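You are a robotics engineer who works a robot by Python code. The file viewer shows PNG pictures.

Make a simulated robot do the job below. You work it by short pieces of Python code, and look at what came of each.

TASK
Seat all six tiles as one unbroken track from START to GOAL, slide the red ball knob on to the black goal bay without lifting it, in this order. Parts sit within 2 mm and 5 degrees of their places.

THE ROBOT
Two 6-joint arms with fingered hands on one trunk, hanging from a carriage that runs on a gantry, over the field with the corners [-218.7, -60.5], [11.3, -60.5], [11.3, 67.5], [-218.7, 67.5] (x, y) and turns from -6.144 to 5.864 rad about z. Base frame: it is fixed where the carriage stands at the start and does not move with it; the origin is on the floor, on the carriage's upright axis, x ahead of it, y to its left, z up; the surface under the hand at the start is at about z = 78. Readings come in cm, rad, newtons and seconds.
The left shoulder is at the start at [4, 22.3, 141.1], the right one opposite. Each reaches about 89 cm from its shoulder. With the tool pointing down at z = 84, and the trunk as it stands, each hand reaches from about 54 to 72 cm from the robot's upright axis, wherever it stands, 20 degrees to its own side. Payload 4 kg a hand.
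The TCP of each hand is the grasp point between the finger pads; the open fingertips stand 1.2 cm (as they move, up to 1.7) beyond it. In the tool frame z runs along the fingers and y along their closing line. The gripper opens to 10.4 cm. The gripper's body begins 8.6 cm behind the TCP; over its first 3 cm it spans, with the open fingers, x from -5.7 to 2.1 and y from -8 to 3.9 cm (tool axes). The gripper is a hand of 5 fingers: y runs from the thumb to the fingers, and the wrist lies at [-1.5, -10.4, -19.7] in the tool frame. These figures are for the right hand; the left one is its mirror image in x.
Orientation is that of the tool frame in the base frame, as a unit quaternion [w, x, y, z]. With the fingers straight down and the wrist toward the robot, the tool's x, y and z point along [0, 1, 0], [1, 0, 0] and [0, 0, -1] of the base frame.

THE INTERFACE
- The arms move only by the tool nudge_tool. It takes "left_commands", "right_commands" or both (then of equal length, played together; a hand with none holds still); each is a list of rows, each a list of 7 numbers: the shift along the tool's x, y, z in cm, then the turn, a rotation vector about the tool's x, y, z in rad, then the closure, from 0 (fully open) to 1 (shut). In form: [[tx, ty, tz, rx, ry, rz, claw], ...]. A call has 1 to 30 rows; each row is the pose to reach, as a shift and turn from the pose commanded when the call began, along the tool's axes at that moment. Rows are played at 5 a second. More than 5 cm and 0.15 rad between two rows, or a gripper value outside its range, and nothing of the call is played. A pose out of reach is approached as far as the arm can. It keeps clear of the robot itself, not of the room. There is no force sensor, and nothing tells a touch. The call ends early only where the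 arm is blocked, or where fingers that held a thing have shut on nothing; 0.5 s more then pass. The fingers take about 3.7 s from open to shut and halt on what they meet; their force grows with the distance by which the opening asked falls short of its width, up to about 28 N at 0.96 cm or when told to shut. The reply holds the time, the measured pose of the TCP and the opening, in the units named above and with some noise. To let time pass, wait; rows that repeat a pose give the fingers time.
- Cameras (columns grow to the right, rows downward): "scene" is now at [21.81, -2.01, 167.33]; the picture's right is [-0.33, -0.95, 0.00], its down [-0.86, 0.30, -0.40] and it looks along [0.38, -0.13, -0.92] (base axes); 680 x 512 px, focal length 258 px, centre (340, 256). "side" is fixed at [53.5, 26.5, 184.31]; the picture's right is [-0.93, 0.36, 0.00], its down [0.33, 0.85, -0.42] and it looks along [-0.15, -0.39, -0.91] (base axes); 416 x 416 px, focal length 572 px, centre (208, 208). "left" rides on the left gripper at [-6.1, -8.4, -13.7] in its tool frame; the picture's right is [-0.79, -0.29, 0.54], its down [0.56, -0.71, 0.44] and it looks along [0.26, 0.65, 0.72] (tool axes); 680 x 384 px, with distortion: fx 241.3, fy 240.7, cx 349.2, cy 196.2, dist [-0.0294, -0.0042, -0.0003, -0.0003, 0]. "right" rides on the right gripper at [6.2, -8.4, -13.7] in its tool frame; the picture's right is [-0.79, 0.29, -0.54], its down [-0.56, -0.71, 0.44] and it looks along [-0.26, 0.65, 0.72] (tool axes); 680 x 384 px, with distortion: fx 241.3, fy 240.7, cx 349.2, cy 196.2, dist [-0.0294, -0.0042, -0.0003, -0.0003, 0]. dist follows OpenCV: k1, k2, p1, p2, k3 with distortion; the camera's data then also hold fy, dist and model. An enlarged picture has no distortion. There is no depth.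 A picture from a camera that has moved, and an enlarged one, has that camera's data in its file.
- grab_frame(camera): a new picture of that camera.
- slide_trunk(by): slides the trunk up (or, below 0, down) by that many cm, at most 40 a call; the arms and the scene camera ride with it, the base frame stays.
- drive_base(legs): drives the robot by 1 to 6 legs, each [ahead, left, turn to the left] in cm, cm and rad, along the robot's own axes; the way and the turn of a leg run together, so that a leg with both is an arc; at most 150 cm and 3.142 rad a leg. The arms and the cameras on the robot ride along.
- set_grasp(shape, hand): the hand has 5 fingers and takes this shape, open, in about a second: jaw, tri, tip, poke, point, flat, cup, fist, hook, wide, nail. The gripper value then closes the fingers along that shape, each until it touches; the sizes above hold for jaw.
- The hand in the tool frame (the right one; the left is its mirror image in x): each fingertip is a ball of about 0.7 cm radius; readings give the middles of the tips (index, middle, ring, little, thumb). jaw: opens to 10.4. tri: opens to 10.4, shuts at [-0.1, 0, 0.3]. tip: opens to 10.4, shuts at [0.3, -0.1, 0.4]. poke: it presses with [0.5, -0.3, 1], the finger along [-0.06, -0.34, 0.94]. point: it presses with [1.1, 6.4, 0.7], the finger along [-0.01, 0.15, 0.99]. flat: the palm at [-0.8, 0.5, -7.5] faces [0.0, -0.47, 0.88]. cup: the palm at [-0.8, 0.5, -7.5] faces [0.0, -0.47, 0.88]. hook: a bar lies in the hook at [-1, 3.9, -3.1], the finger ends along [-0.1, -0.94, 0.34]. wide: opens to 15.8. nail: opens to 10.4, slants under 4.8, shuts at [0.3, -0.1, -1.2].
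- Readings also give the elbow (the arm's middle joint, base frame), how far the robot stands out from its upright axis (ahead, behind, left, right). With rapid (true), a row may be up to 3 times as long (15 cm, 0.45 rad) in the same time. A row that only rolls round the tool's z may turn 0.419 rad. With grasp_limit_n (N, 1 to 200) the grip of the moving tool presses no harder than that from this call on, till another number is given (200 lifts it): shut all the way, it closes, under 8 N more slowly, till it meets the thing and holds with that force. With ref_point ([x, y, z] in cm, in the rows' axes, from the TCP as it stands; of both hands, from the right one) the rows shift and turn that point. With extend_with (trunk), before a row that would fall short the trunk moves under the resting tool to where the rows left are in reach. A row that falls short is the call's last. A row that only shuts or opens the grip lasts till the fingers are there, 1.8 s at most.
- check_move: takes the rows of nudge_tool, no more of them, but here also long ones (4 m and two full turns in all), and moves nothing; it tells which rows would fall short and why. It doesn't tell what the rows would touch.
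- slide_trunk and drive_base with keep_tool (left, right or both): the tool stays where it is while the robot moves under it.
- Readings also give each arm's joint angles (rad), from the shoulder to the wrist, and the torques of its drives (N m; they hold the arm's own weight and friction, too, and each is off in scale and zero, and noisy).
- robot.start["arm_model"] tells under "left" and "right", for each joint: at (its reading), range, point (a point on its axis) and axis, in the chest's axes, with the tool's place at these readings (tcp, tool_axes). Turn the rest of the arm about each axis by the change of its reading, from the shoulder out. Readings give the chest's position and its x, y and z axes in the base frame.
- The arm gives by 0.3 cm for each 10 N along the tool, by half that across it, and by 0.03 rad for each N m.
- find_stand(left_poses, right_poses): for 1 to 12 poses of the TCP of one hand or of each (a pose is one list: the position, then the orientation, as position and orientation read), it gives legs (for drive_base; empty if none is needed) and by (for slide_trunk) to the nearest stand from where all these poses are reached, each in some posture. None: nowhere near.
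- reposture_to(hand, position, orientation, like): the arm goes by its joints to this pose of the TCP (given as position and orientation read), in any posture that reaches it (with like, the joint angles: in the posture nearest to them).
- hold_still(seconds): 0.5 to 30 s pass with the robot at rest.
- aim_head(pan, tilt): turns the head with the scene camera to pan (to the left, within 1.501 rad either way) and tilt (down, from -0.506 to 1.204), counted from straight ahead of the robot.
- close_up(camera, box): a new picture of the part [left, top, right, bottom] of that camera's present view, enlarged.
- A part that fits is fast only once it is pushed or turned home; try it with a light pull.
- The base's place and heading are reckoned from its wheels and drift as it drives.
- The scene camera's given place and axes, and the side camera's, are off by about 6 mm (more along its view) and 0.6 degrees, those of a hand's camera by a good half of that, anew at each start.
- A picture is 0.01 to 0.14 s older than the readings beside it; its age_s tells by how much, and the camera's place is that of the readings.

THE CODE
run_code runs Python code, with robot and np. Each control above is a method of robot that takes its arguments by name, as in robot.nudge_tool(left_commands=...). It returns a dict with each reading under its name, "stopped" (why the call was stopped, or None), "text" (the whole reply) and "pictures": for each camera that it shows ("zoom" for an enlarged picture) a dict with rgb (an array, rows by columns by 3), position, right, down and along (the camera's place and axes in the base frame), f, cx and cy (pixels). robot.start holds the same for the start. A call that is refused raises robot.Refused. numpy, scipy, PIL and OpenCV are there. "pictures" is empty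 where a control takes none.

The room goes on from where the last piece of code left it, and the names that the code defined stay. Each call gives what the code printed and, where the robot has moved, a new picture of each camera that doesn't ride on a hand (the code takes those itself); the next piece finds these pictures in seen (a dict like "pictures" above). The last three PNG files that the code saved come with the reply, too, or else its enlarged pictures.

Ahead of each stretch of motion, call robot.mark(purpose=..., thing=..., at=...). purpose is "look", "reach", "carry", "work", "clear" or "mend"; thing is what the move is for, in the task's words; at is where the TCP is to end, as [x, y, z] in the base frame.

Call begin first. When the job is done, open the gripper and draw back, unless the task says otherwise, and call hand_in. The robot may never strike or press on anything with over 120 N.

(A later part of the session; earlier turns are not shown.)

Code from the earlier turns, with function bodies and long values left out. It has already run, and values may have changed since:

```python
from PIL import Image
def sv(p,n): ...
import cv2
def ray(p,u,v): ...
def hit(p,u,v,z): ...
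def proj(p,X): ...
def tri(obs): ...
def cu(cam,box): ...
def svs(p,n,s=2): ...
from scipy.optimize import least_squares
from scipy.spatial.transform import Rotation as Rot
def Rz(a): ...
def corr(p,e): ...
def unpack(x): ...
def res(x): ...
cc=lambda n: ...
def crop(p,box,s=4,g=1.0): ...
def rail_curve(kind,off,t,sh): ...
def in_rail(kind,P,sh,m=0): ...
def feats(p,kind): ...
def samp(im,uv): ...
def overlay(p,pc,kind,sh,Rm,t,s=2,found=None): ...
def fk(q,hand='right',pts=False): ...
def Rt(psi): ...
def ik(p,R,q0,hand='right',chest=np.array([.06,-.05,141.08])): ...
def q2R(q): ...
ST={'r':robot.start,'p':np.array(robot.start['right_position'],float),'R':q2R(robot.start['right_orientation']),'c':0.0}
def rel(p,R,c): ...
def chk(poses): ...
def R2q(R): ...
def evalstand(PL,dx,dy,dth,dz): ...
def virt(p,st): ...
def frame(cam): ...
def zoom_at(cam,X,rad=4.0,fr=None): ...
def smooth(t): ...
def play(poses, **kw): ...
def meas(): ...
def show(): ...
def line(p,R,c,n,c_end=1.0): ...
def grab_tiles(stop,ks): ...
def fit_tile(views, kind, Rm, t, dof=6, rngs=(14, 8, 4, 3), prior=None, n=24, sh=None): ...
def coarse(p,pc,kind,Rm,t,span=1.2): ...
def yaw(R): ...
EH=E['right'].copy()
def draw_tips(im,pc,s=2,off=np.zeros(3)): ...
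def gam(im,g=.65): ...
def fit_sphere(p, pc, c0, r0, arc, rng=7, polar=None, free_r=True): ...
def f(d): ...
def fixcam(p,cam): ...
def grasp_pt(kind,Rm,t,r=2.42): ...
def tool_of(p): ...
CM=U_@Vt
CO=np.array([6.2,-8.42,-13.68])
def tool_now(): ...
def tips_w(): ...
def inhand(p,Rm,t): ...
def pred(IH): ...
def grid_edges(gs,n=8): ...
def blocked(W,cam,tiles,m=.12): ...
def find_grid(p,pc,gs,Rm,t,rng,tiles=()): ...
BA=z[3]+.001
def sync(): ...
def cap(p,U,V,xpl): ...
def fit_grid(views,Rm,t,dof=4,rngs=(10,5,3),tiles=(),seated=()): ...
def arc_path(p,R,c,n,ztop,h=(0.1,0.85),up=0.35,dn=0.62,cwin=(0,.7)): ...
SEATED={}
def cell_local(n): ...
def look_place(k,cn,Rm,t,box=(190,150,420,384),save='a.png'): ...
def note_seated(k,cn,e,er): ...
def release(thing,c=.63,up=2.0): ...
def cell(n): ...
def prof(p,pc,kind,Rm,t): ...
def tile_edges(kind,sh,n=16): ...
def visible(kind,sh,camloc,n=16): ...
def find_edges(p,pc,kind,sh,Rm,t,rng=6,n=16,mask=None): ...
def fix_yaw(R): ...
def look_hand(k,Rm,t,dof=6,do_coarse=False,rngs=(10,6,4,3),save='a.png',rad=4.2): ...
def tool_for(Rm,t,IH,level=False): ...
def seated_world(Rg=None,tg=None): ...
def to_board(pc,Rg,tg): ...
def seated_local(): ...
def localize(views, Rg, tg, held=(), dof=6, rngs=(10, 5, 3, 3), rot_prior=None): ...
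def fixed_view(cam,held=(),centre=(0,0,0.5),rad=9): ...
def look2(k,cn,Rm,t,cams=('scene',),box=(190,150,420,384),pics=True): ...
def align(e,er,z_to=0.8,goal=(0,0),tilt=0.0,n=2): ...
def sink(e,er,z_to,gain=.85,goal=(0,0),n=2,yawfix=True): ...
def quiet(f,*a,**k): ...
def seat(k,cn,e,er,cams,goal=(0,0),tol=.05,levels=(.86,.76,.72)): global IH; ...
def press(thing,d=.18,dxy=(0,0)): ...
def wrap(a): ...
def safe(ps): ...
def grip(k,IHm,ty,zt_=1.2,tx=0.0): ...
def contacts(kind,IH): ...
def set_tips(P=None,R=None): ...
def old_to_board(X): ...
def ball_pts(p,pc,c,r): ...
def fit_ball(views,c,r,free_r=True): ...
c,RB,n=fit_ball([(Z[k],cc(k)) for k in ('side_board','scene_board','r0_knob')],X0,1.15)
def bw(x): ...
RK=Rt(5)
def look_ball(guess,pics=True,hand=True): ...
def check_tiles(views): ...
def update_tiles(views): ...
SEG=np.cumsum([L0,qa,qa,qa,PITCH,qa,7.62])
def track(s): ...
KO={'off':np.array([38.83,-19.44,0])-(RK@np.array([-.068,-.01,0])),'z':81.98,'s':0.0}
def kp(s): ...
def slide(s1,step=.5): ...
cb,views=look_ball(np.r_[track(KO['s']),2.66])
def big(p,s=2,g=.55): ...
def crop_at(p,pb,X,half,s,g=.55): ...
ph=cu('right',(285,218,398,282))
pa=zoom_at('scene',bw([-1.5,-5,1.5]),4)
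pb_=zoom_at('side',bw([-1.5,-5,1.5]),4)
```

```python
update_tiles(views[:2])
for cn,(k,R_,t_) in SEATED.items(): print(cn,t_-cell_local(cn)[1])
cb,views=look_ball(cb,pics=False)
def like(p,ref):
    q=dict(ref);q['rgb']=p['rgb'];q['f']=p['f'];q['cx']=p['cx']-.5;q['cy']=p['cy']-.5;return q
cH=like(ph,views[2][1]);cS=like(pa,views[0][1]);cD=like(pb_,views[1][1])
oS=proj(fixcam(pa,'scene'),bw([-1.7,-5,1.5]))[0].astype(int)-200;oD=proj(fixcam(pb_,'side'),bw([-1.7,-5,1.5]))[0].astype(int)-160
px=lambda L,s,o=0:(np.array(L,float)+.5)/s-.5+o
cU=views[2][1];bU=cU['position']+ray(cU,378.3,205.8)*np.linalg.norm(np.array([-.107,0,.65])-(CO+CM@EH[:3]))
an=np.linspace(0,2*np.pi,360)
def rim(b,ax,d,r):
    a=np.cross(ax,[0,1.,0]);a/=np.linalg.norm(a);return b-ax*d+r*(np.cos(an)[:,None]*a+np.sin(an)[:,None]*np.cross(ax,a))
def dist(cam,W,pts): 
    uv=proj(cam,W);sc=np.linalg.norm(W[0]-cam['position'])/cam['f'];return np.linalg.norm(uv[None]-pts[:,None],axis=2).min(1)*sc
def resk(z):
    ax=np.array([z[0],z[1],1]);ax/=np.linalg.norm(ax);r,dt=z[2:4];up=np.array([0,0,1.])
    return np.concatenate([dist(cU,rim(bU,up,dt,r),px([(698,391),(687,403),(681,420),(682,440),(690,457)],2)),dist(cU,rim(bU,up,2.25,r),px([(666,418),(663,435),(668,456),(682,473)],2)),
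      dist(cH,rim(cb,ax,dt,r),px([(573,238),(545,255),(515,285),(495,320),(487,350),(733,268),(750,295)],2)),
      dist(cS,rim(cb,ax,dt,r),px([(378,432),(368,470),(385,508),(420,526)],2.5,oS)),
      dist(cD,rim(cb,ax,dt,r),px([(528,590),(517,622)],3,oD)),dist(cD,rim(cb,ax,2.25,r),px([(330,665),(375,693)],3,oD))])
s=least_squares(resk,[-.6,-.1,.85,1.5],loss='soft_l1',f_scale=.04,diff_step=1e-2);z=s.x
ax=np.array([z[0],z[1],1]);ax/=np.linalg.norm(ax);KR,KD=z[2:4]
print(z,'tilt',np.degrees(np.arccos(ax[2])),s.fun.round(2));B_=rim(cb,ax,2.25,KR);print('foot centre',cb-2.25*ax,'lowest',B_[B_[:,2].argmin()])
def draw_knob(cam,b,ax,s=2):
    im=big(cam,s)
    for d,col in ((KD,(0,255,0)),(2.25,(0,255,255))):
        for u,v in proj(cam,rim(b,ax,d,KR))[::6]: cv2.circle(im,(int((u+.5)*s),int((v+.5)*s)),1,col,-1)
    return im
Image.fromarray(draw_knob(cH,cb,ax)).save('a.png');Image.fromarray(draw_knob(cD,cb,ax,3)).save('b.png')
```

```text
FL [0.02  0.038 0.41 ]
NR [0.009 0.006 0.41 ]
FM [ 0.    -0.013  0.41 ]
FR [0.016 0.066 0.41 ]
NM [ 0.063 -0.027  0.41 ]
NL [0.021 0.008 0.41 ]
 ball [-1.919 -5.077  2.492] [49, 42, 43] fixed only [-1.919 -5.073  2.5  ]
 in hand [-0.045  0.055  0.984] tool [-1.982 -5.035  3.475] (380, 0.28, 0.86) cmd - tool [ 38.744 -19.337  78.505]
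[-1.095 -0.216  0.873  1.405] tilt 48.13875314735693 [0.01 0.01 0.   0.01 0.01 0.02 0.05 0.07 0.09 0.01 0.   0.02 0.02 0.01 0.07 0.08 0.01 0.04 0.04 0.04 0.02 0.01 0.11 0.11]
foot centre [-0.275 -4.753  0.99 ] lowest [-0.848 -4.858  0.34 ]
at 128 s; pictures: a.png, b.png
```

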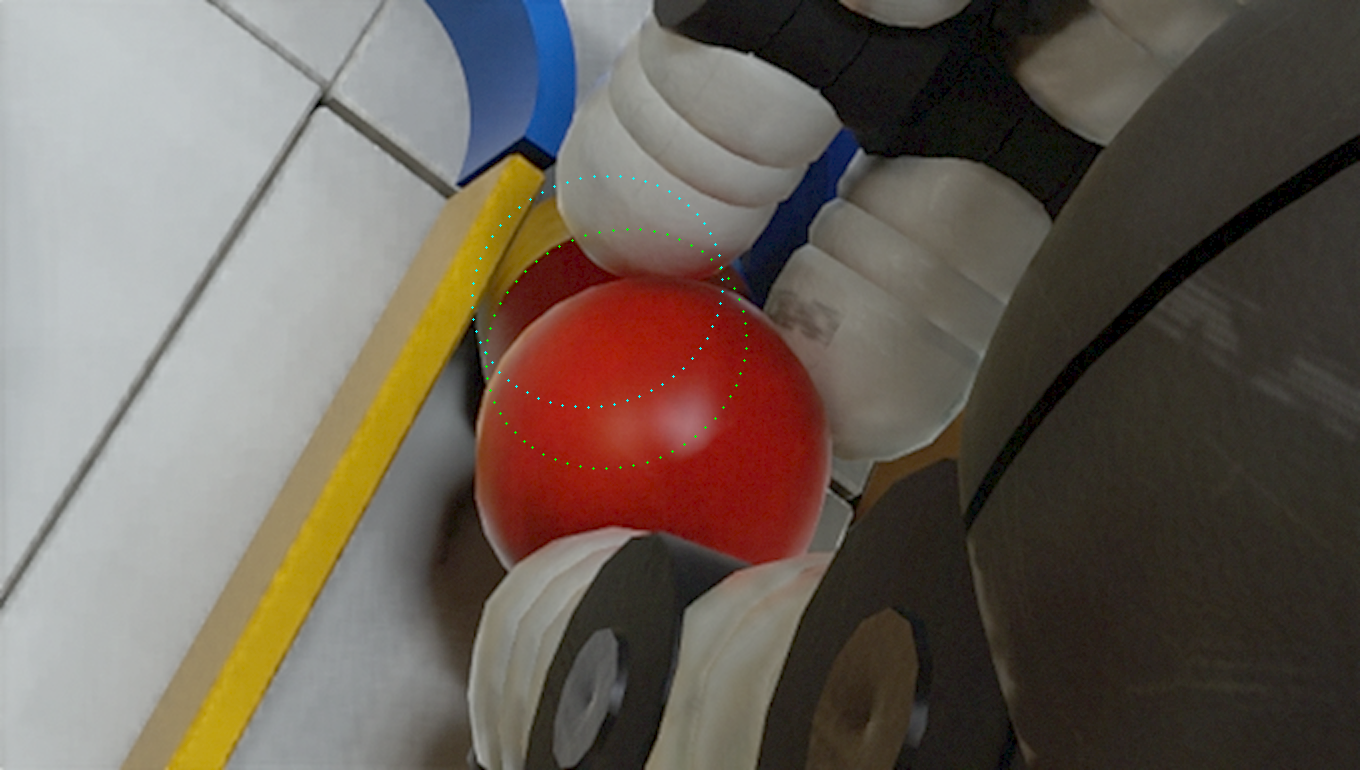

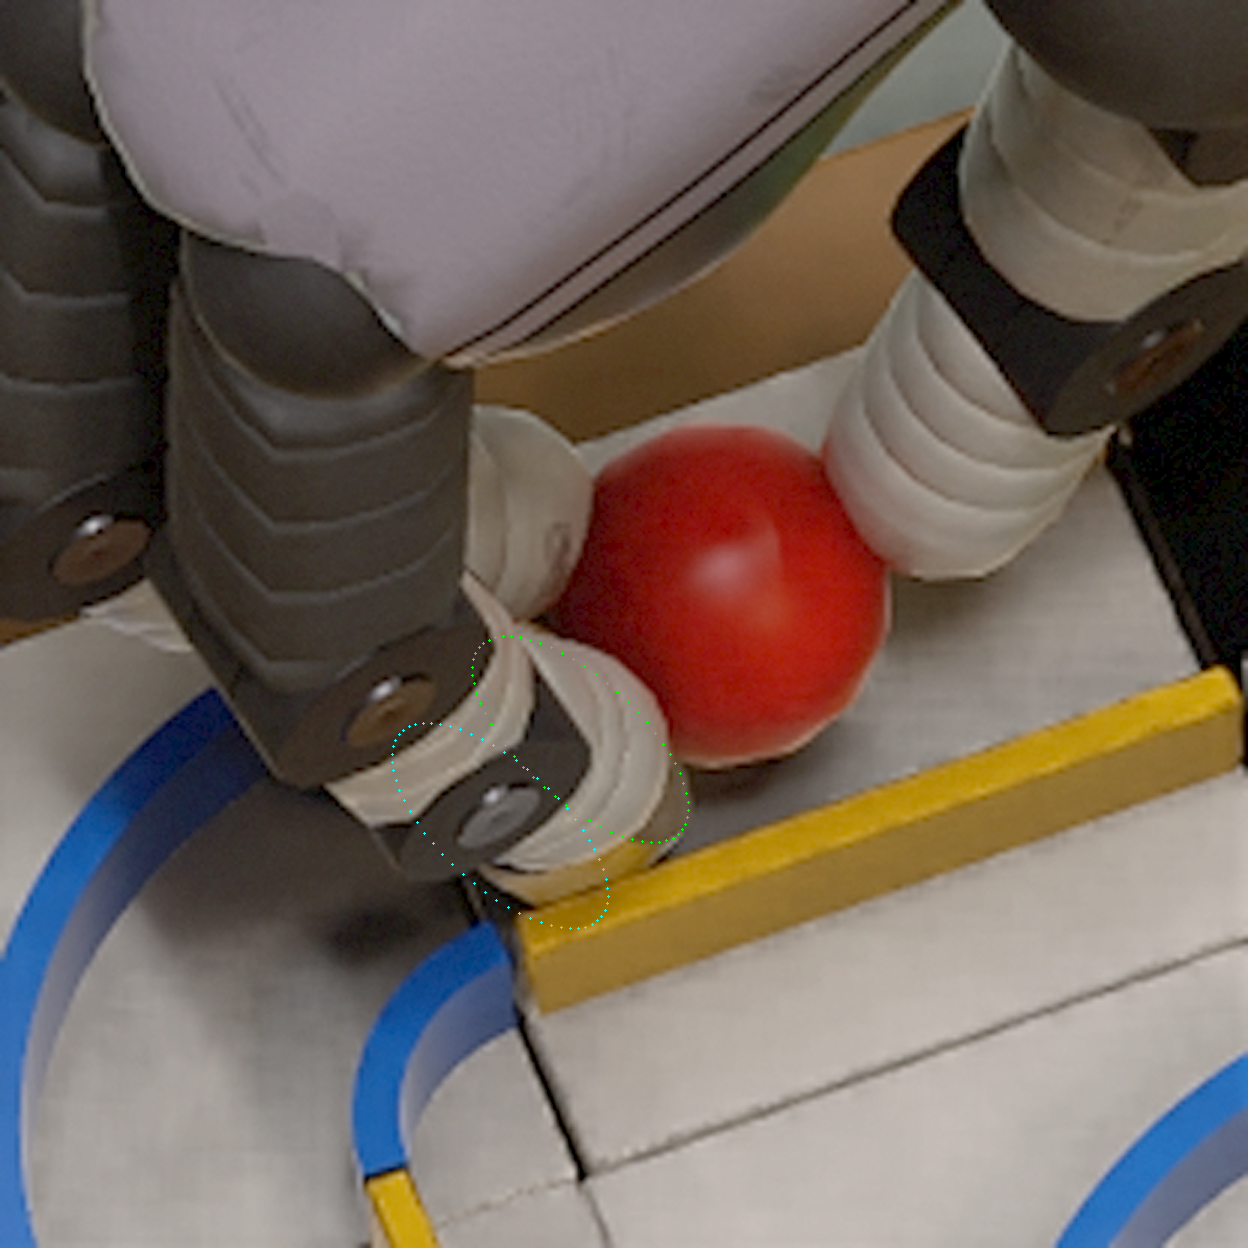

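```python
ihb=np.array([-.045,.055,.98]);th0=np.arccos(ax[2]);u_=np.r_[ax[:2]/np.linalg.norm(ax[:2]),0];kax=np.cross(u_,[0,0,1.])
def ballrel(th): return u_*(2.25*np.sin(th)-.83*np.cos(th))+np.array([0,0,1.])*(2.25*np.cos(th)+.83*np.sin(th))
b0=ST['p']+ST['R']@ihb;ps=[];n=9
for i in range(1,n+1):
    s_=smooth(i/n);ph_=np.radians(35)*s_
    R_=Rot.from_rotvec(Rz(BA)@kax*ph_).as_matrix()@RK
    b=b0+Rz(BA)@(ballrel(th0-ph_)-ballrel(th0))+[0,-.15*s_,.1*min(1,i/3)]
    ps.append((b-R_@ihb,R_,1.0))
print('axis after',Rot.from_rotvec(kax*np.radians(35)).as_matrix()@ax,'ball shift',b-b0)
print('tips z over ribs',[(ps[-1][0]+ps[-1][1]@np.array(f_))[2]-78.6 for f_ in ST['r']['right_fingertips']])
robot.mark(purpose='mend',thing='tipped red ball knob',at=[float(v) for v in ps[-1][0]])
r=play(safe(ps));show()
cb,views=look_ball(cb+Rz(-BA)@(b-b0)-[0,0,.08])
```

```text
axis after [-0.223 -0.044  0.974] ball shift [1.394 0.115 0.36 ]
tips z over ribs [np.float64(2.2437535201615475), np.float64(2.66521879907431), np.float64(8.890341079983713), np.float64(9.74008905732208), np.float64(4.3005925378644605)]
t 130.3 cmd [ 38.682 -24.138  82.192] meas [ 38.55 -24.12  82.28] diff [-0.132  0.018  0.088] rot err [ 0.006  0.002 -0.005] w 1.29 chest [1.86, 10.16, 141.07]
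 tips [[0.71, 1.25, 0.45], [-0.98, 1.22, 0.35], [0.03, -1.59, 0.24]] tq [4.65, 6.92, -0.09, 4.25, -0.62, 0.14, 0.04]
 ball [-0.651 -4.845  2.712] [26, 32, 32] fixed only [-0.651 -4.837  2.728]
 in hand [-0.022  0.016  0.97 ] tool [-0.119 -4.719  3.514] (292, 0.21, 0.91) cmd - tool [ 38.834 -19.42   78.678]
at 130 s; pictures: scene, side, a.png, b.png, c.png
```

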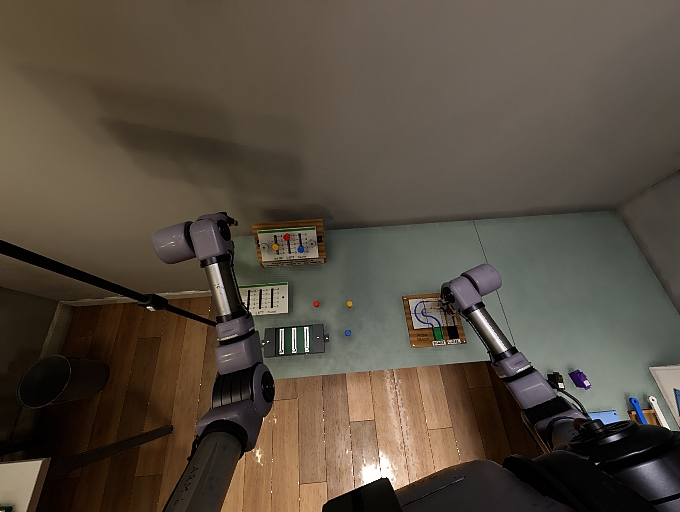

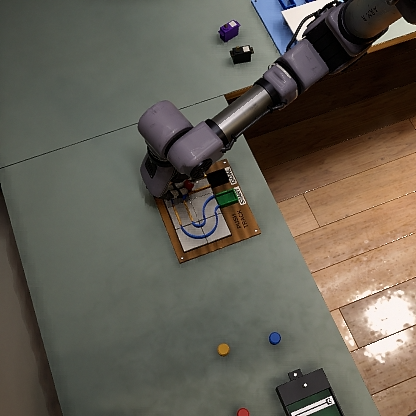

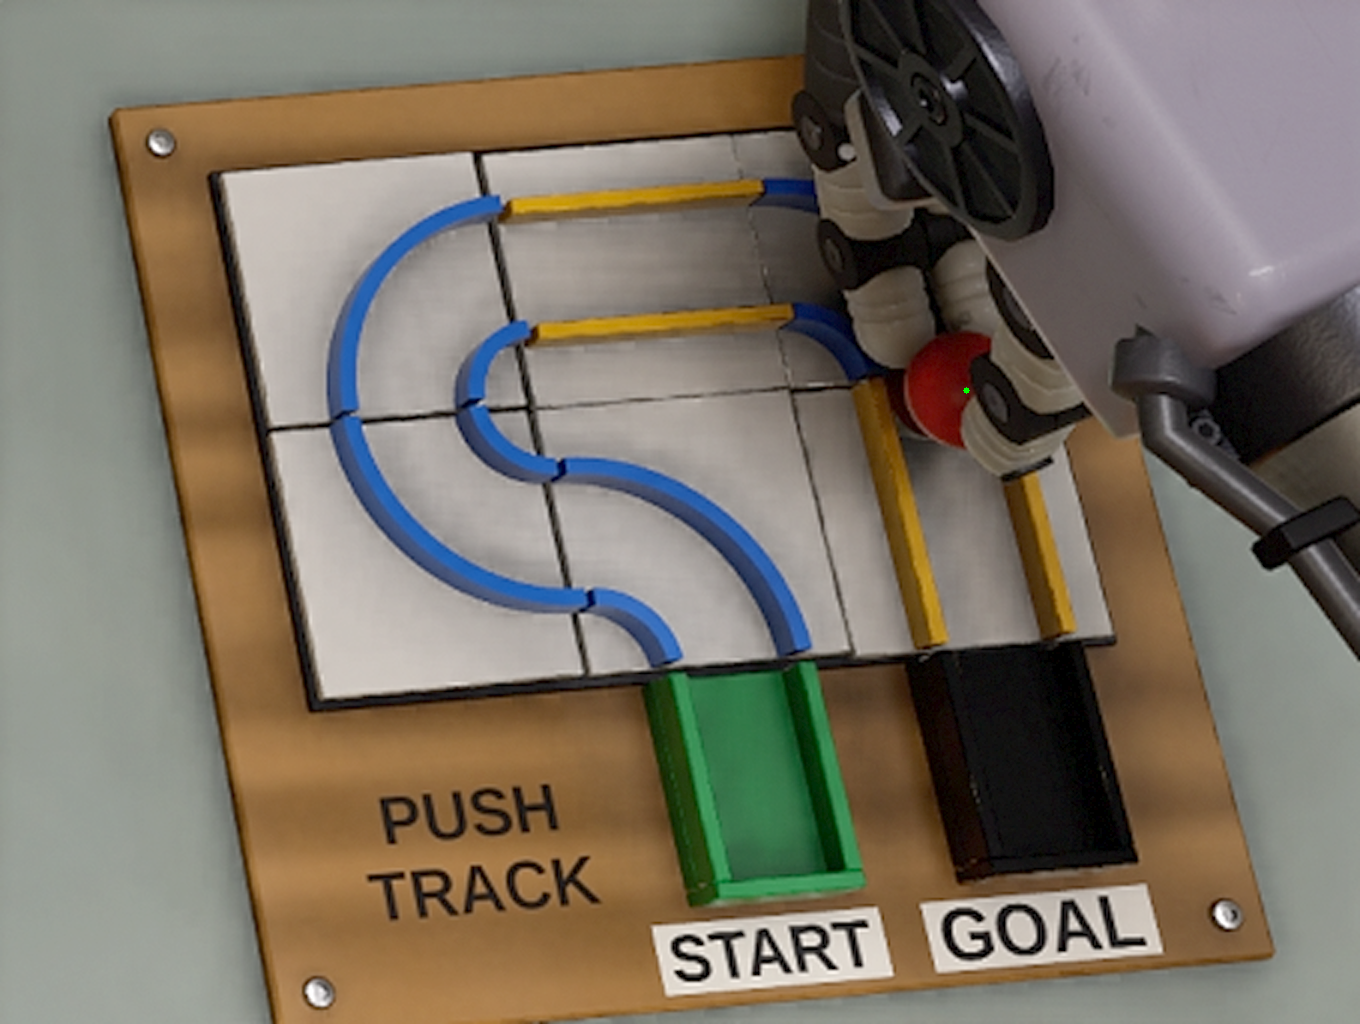

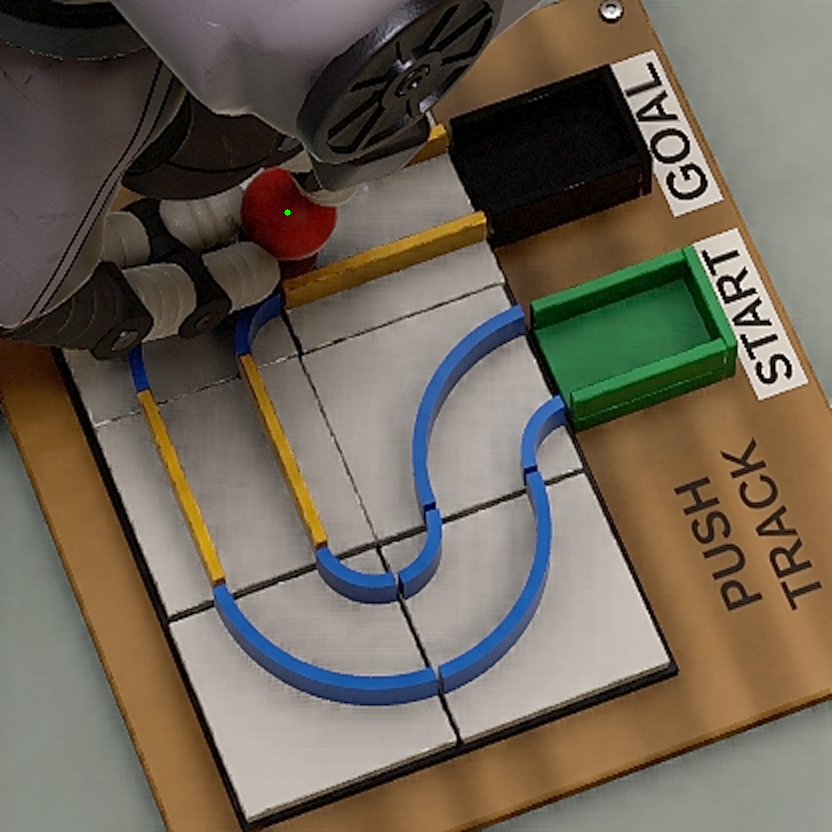

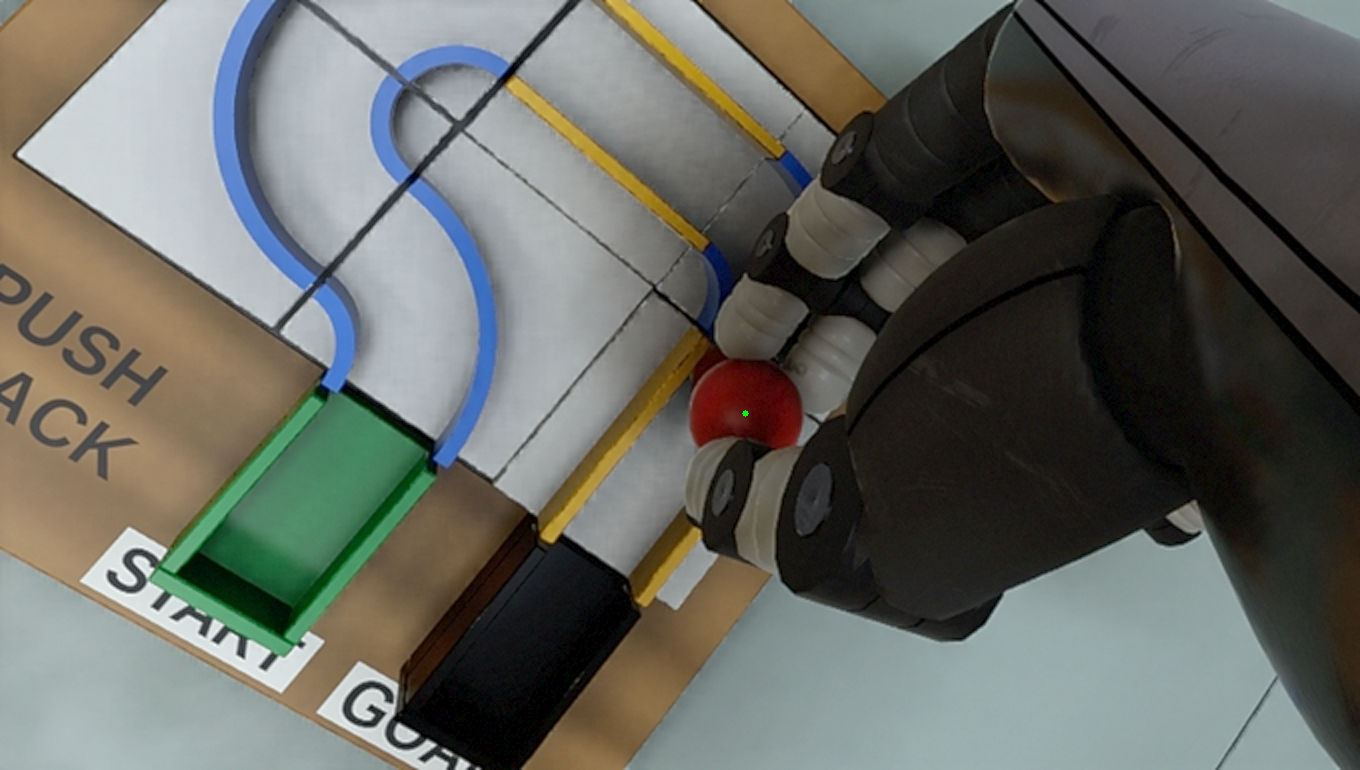

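```python
p0=ST['p'].copy();R1=ST['R'].copy()
ps=[(p0+[.05,0,.03],R1,.8),(p0+[.15,0,.15],R1,.78),(p0+[.35,0,.28],R1,.77)]
bF=np.array([38.83,-19.43,78.72])+Rz(BA)@np.array([-.15,-4.82,2.66]);ih1=R1.T@(bF-ps[-1][0]);print(ih1)
rv=Rot.from_matrix(RK@R1.T).as_rotvec();n=8
for i in range(1,n+1):
    s_=smooth(i/n);R_=Rot.from_rotvec(rv*s_).as_matrix()@R1
    ih=ih1+(np.array([-.08,.05,.4])-ih1)*[s_,s_,s_**2]
    ps.append((bF-R_@ih,R_,.77-.1*min(1,s_*1.3)))
r=play(safe(ps));show()
cb,views=look_ball([-.15,-4.82,2.66])
```

```text
[-0.007  0.301  1.123]
t 133.8 cmd [ 38.59  -24.174  81.78 ] meas [ 38.61 -24.08  81.8 ] diff [0.02  0.094 0.02 ] rot err [-0.003  0.003 -0.001] w 3.19 chest [1.87, 10.17, 141.07]
 tips [[0.81, 2.4, 0.41], [-0.97, 2.36, 0.38], [-0.06, -2.5, 0.27]] tq [-0.47, 5.3, -0.07, 4.07, -0.92, 0.66, 0.03]
 ball [-0.194 -4.881  2.643] [59, 60, 51] fixed only [-0.194 -4.868  2.661]
 in hand [-0.088 -0.075  0.351] tool [-0.128 -4.784  2.994] (397, 0.3, 0.92) cmd - tool [ 38.751 -19.39   78.786]
at 134 s; pictures: scene, side, a.png, b.png, c.png
```

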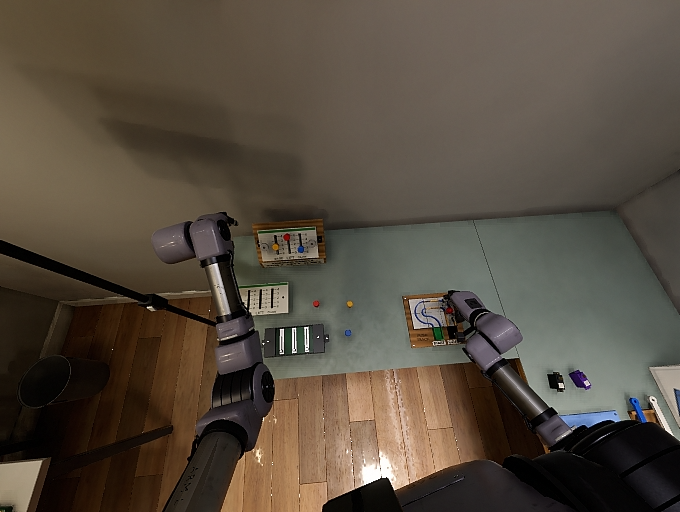

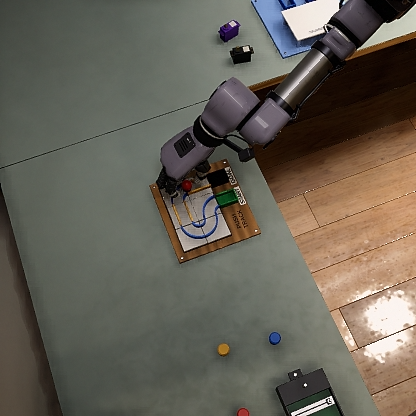

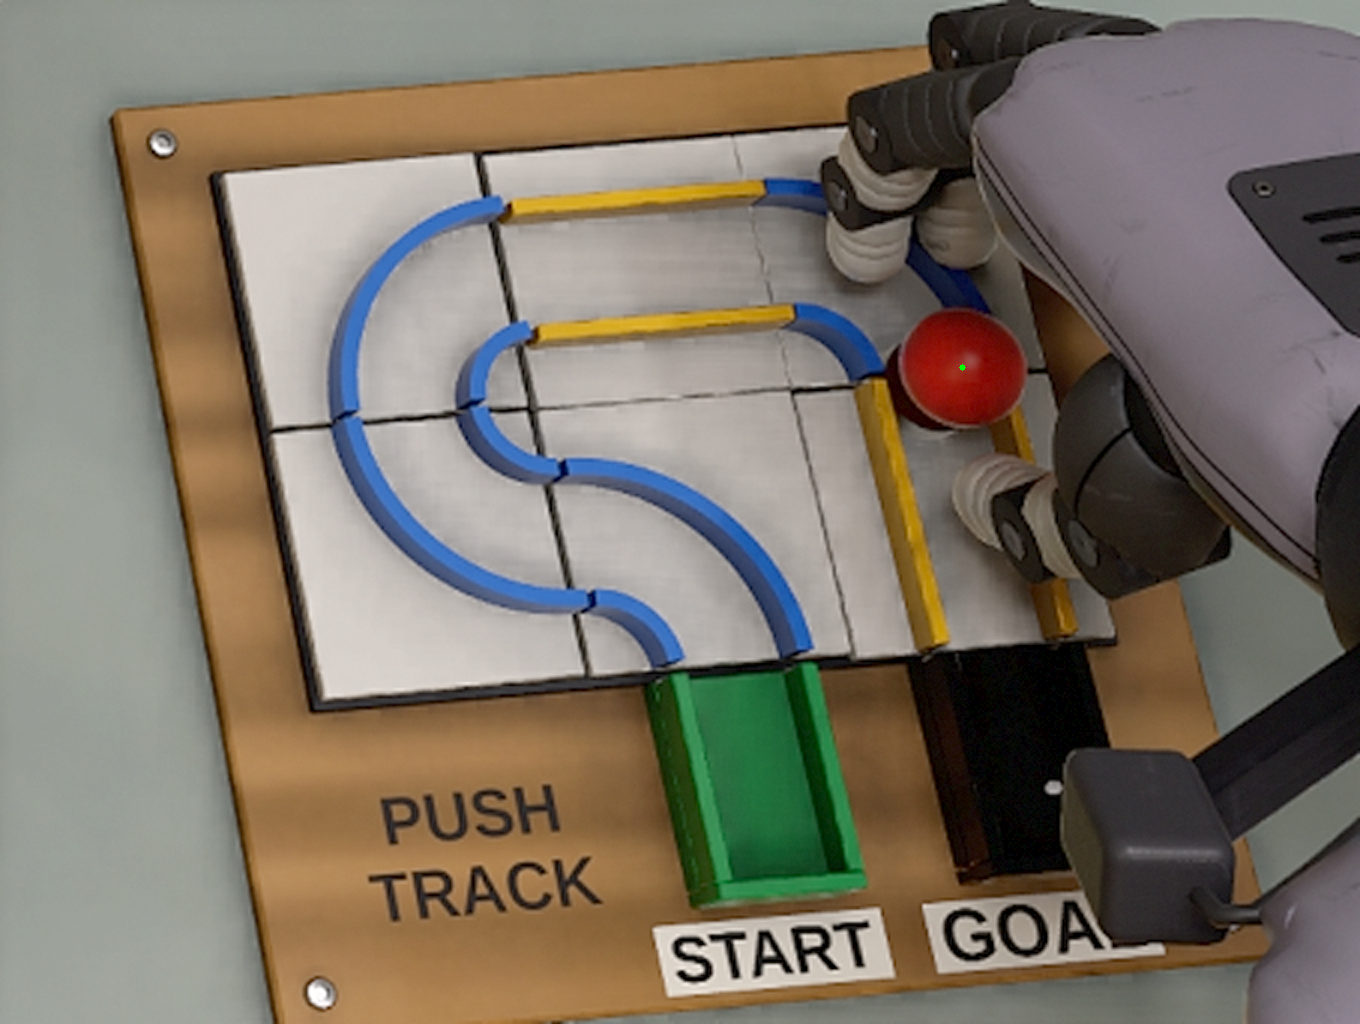

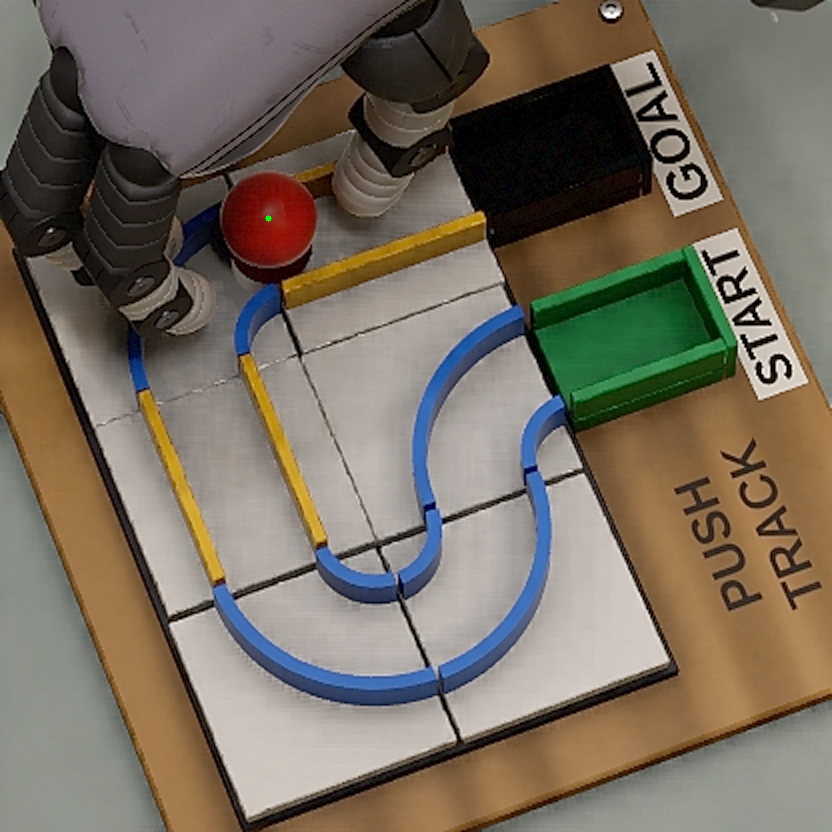

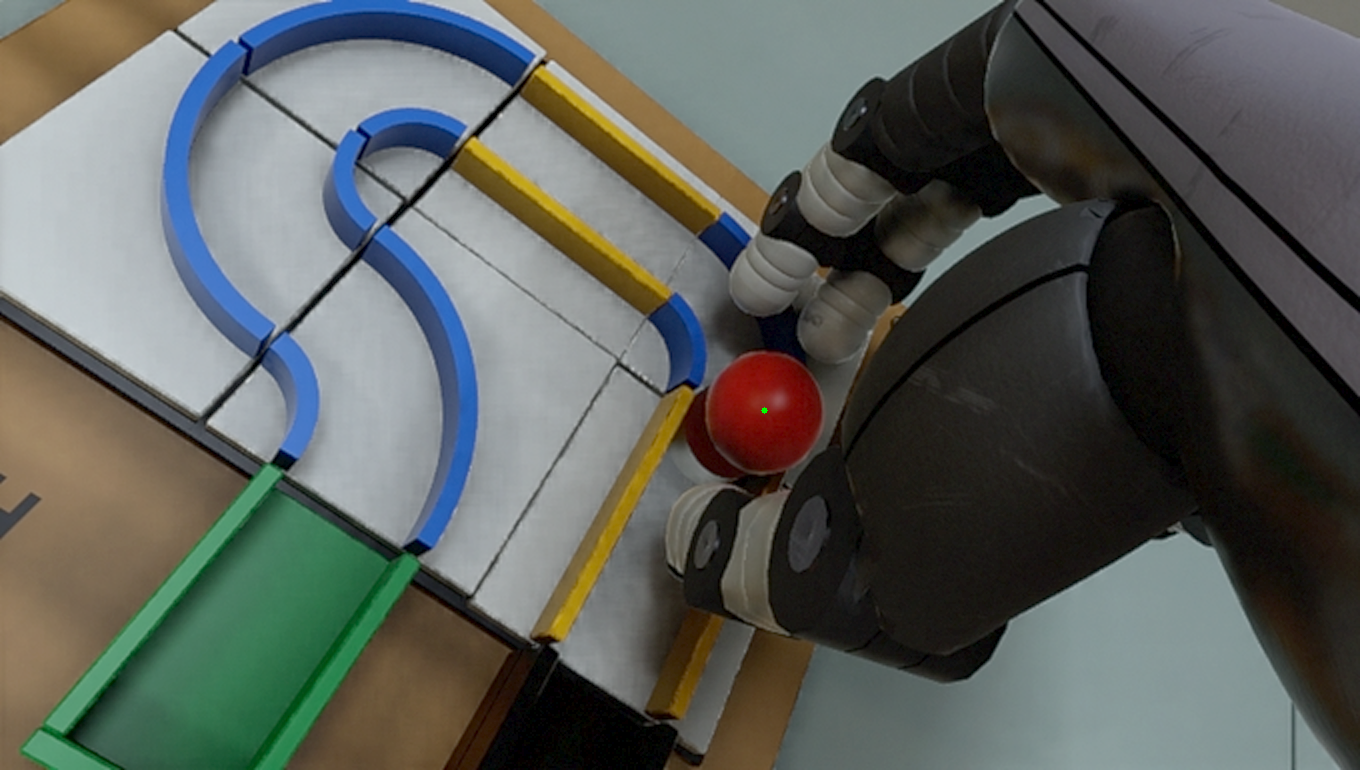

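```python
def knob_tilt(cb,views,ax=np.array([0,0,1.]),cal=False,pics=True):
    global KR,KD
    ps_=[zoom_at('scene',bw(cb-[0,0,1]),4),zoom_at('side',bw(cb-[0,0,1]),4),cu('right',(285,222,398,286))]
    cams=[like(p,v[1]) for p,v in zip(ps_,views)];z=np.r_[ax[:2]/ax[2],KR,KD]
    for rng in (.3,.15,.08):
        obs=[]
        a_=np.r_[z[:2],1];a_/=np.linalg.norm(a_)
        for cam in cams:
            im=cv2.GaussianBlur(cam['rgb'].astype(np.float32),(0,0),.8);F=(im[...,0]-im[...,1])/(im[...,0]+im[...,1]+15)
            W=rim(cb,a_,z[3],z[2])[::5];d=cam['position']-W;D=np.linalg.norm(d,axis=1);d/=D[:,None]
            vis=(np.linalg.norm(np.cross(cb-W,d),axis=1)>RB+.08)&~blocked(W,cam['position'],seated_local(),.03)
            uv=proj(cam,W);nn=uv-proj(cam,W.mean(0));nn/=np.linalg.norm(nn,axis=1)[:,None];sc=cam['f']/D.mean()
            ss=np.arange(-rng*sc,rng*sc,.25);Ln=uv[:,None]+ss[None,:,None]*nn[:,None]
            g=samp(F,Ln-nn[:,None])-samp(F,Ln+nn[:,None]);j=g.argmax(1);ok=vis&(g.max(1)>.08)&(j>0)&(j<len(ss)-1)
            obs.append((cam,Ln[np.arange(len(W)),j][ok],np.where(ok)[0]*5,nn[ok],sc))
        def f(y):
            a_=np.r_[y[:2],1];a_/=np.linalg.norm(a_)
            return np.concatenate([((proj(cam,rim(cb,a_,y[3],y[2])[i])-pts)*nn).sum(1)/sc for cam,pts,i,nn,sc in obs if len(i)]+[np.tile(y[:2] if cal else y[2:]-[KR,KD],100)])
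        s=least_squares(f,z,loss='soft_l1',f_scale=.03);z=s.x
    if cal: KR,KD=z[2:]
    a_=np.r_[z[:2],1];a_/=np.linalg.norm(a_)
    print(' lean deg',np.degrees(a_[:2]),'dims',z[2:],[len(o[1]) for o in obs])
    if pics:
        Image.fromarray(draw_knob(cams[2],cb,a_)).save('a.png');Image.fromarray(draw_knob(cams[1],cb,a_,2)).save('b.png')
    return a_
knob_tilt(cb,views,cal=True,pics=False);knob_tilt(cb,views,pics=False)
p0=ST['p']+[-.05,-.08,0.0]
robot.mark(purpose='mend',thing='red ball knob',at=[float(v) for v in np.r_[kp(0.1)[:2],81.8]])
r=play([(p0,RK,.73),(p0,RK,.77),(p0,RK,1.0)],grasp_limit_n=8); show()
cb,views=look_ball(cb,pics=False);ax=knob_tilt(cb,views)
```

```text
lean deg [0.013 0.022] dims [0.903 1.422] [25, 25, 26]
 lean deg [0.025 0.307] dims [0.903 1.422] [23, 23, 29]
t 135.7 cmd [ 38.54  -24.254  81.78 ] meas [ 38.53 -24.19  81.78] diff [-0.01   0.064  0.   ] rot err [-0.003  0.003 -0.001] w 1.29 chest [1.86, 10.17, 141.07]
 tips [[0.76, 1.31, 0.45], [-1.0, 1.4, 0.38], [0.02, -1.47, 0.29]] tq [-0.14, 5.47, -0.15, 4.17, -0.88, 0.79, 0.0]
 ball [-0.05  -4.947  2.658] [46, 42, 41] fixed only [-0.051 -4.949  2.655]
 in hand [-0.18   0.118  0.329] tool [-0.186 -4.779  2.986] (403, 0.29, 0.93) cmd - tool [ 38.758 -19.476  78.794]
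 lean deg [ 0.915 -0.091] dims [0.902 1.422] [26, 17, 18]
at 136 s; pictures: scene, side, a.png, b.png
```

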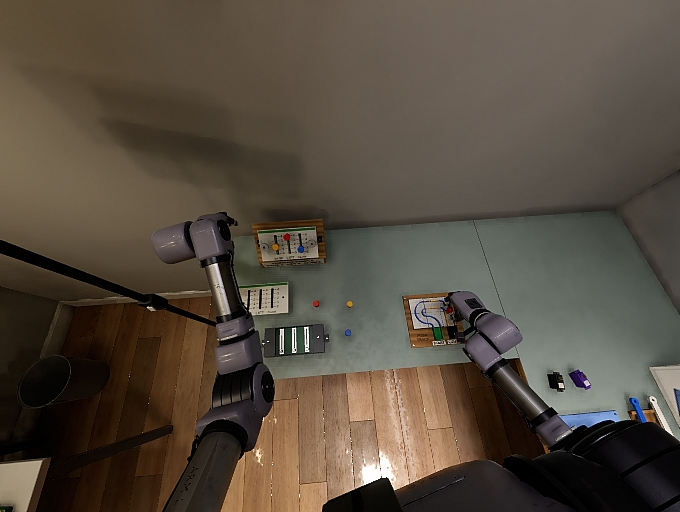

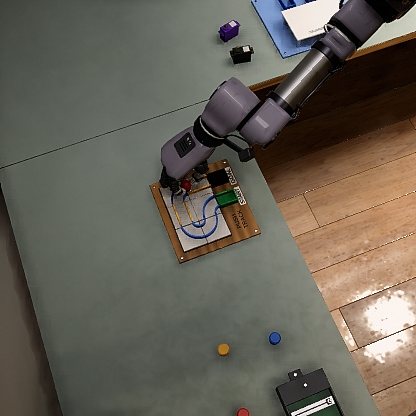

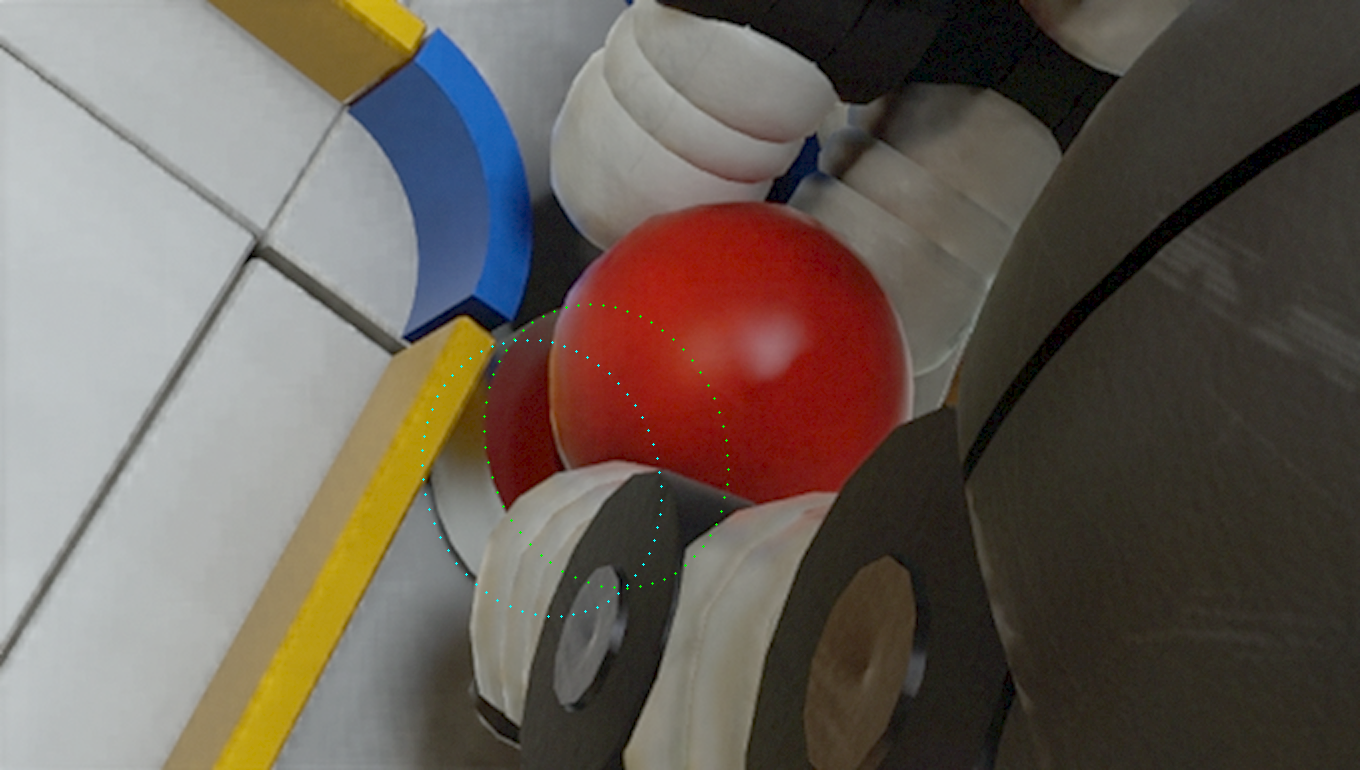

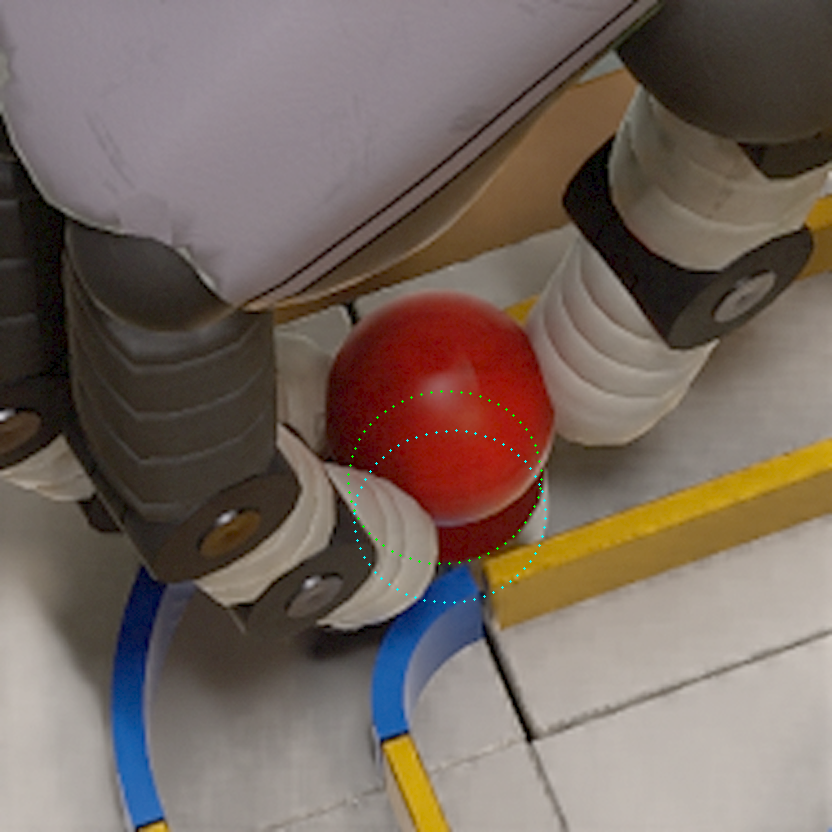

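```python
print(KO, SEG)
print(ST['p'], ST['c'])
for s in [0,0.1,2.71,4.68,6.65,8.6,10.6,12.57,14.54,19.56,21.5,23.51,23.56,31.13]:
    print(s, np.round(track(s),2))
cb,views=look_ball(np.array([-0.05,-4.947,2.658]))
print(cb)
knob_tilt(cb,views)
```

```text
{'off': array([ 38.854, -19.351,   0.   ]), 'z': 81.98, 's': 25.6} [ 2.708  6.652 10.597 14.541 19.563 23.508 31.128]
[ 38.54  -24.254  81.78 ] 1.0
0 [-7.73  0.  ]
0.1 [-7.63  0.  ]
2.71 [-5.02  0.  ]
4.68 [-3.25  0.74]
6.65 [-2.51  2.51]
8.6 [-1.79  4.27]
10.6 [0.   5.02]
12.57 [1.78 4.29]
14.54 [2.51 2.51]
19.56 [ 2.51 -2.51]
21.5 [ 1.8  -4.26]
23.51 [-0.   -5.02]
23.56 [-0.05 -5.02]
31.13 [-7.62 -5.02]
 ball [-0.051 -4.948  2.654] [46, 42, 41] fixed only [-0.053 -4.954  2.645]
 in hand [-0.181  0.117  0.331] tool [-0.186 -4.779  2.985] (402, 0.29, 0.93) cmd - tool [ 38.759 -19.476  78.795]
[-0.051 -4.948  2.654]
 lean deg [ 0.835 -0.137] dims [0.902 1.422] [27, 17, 18]
at 136 s; pictures: c.png, a.png, b.png
```

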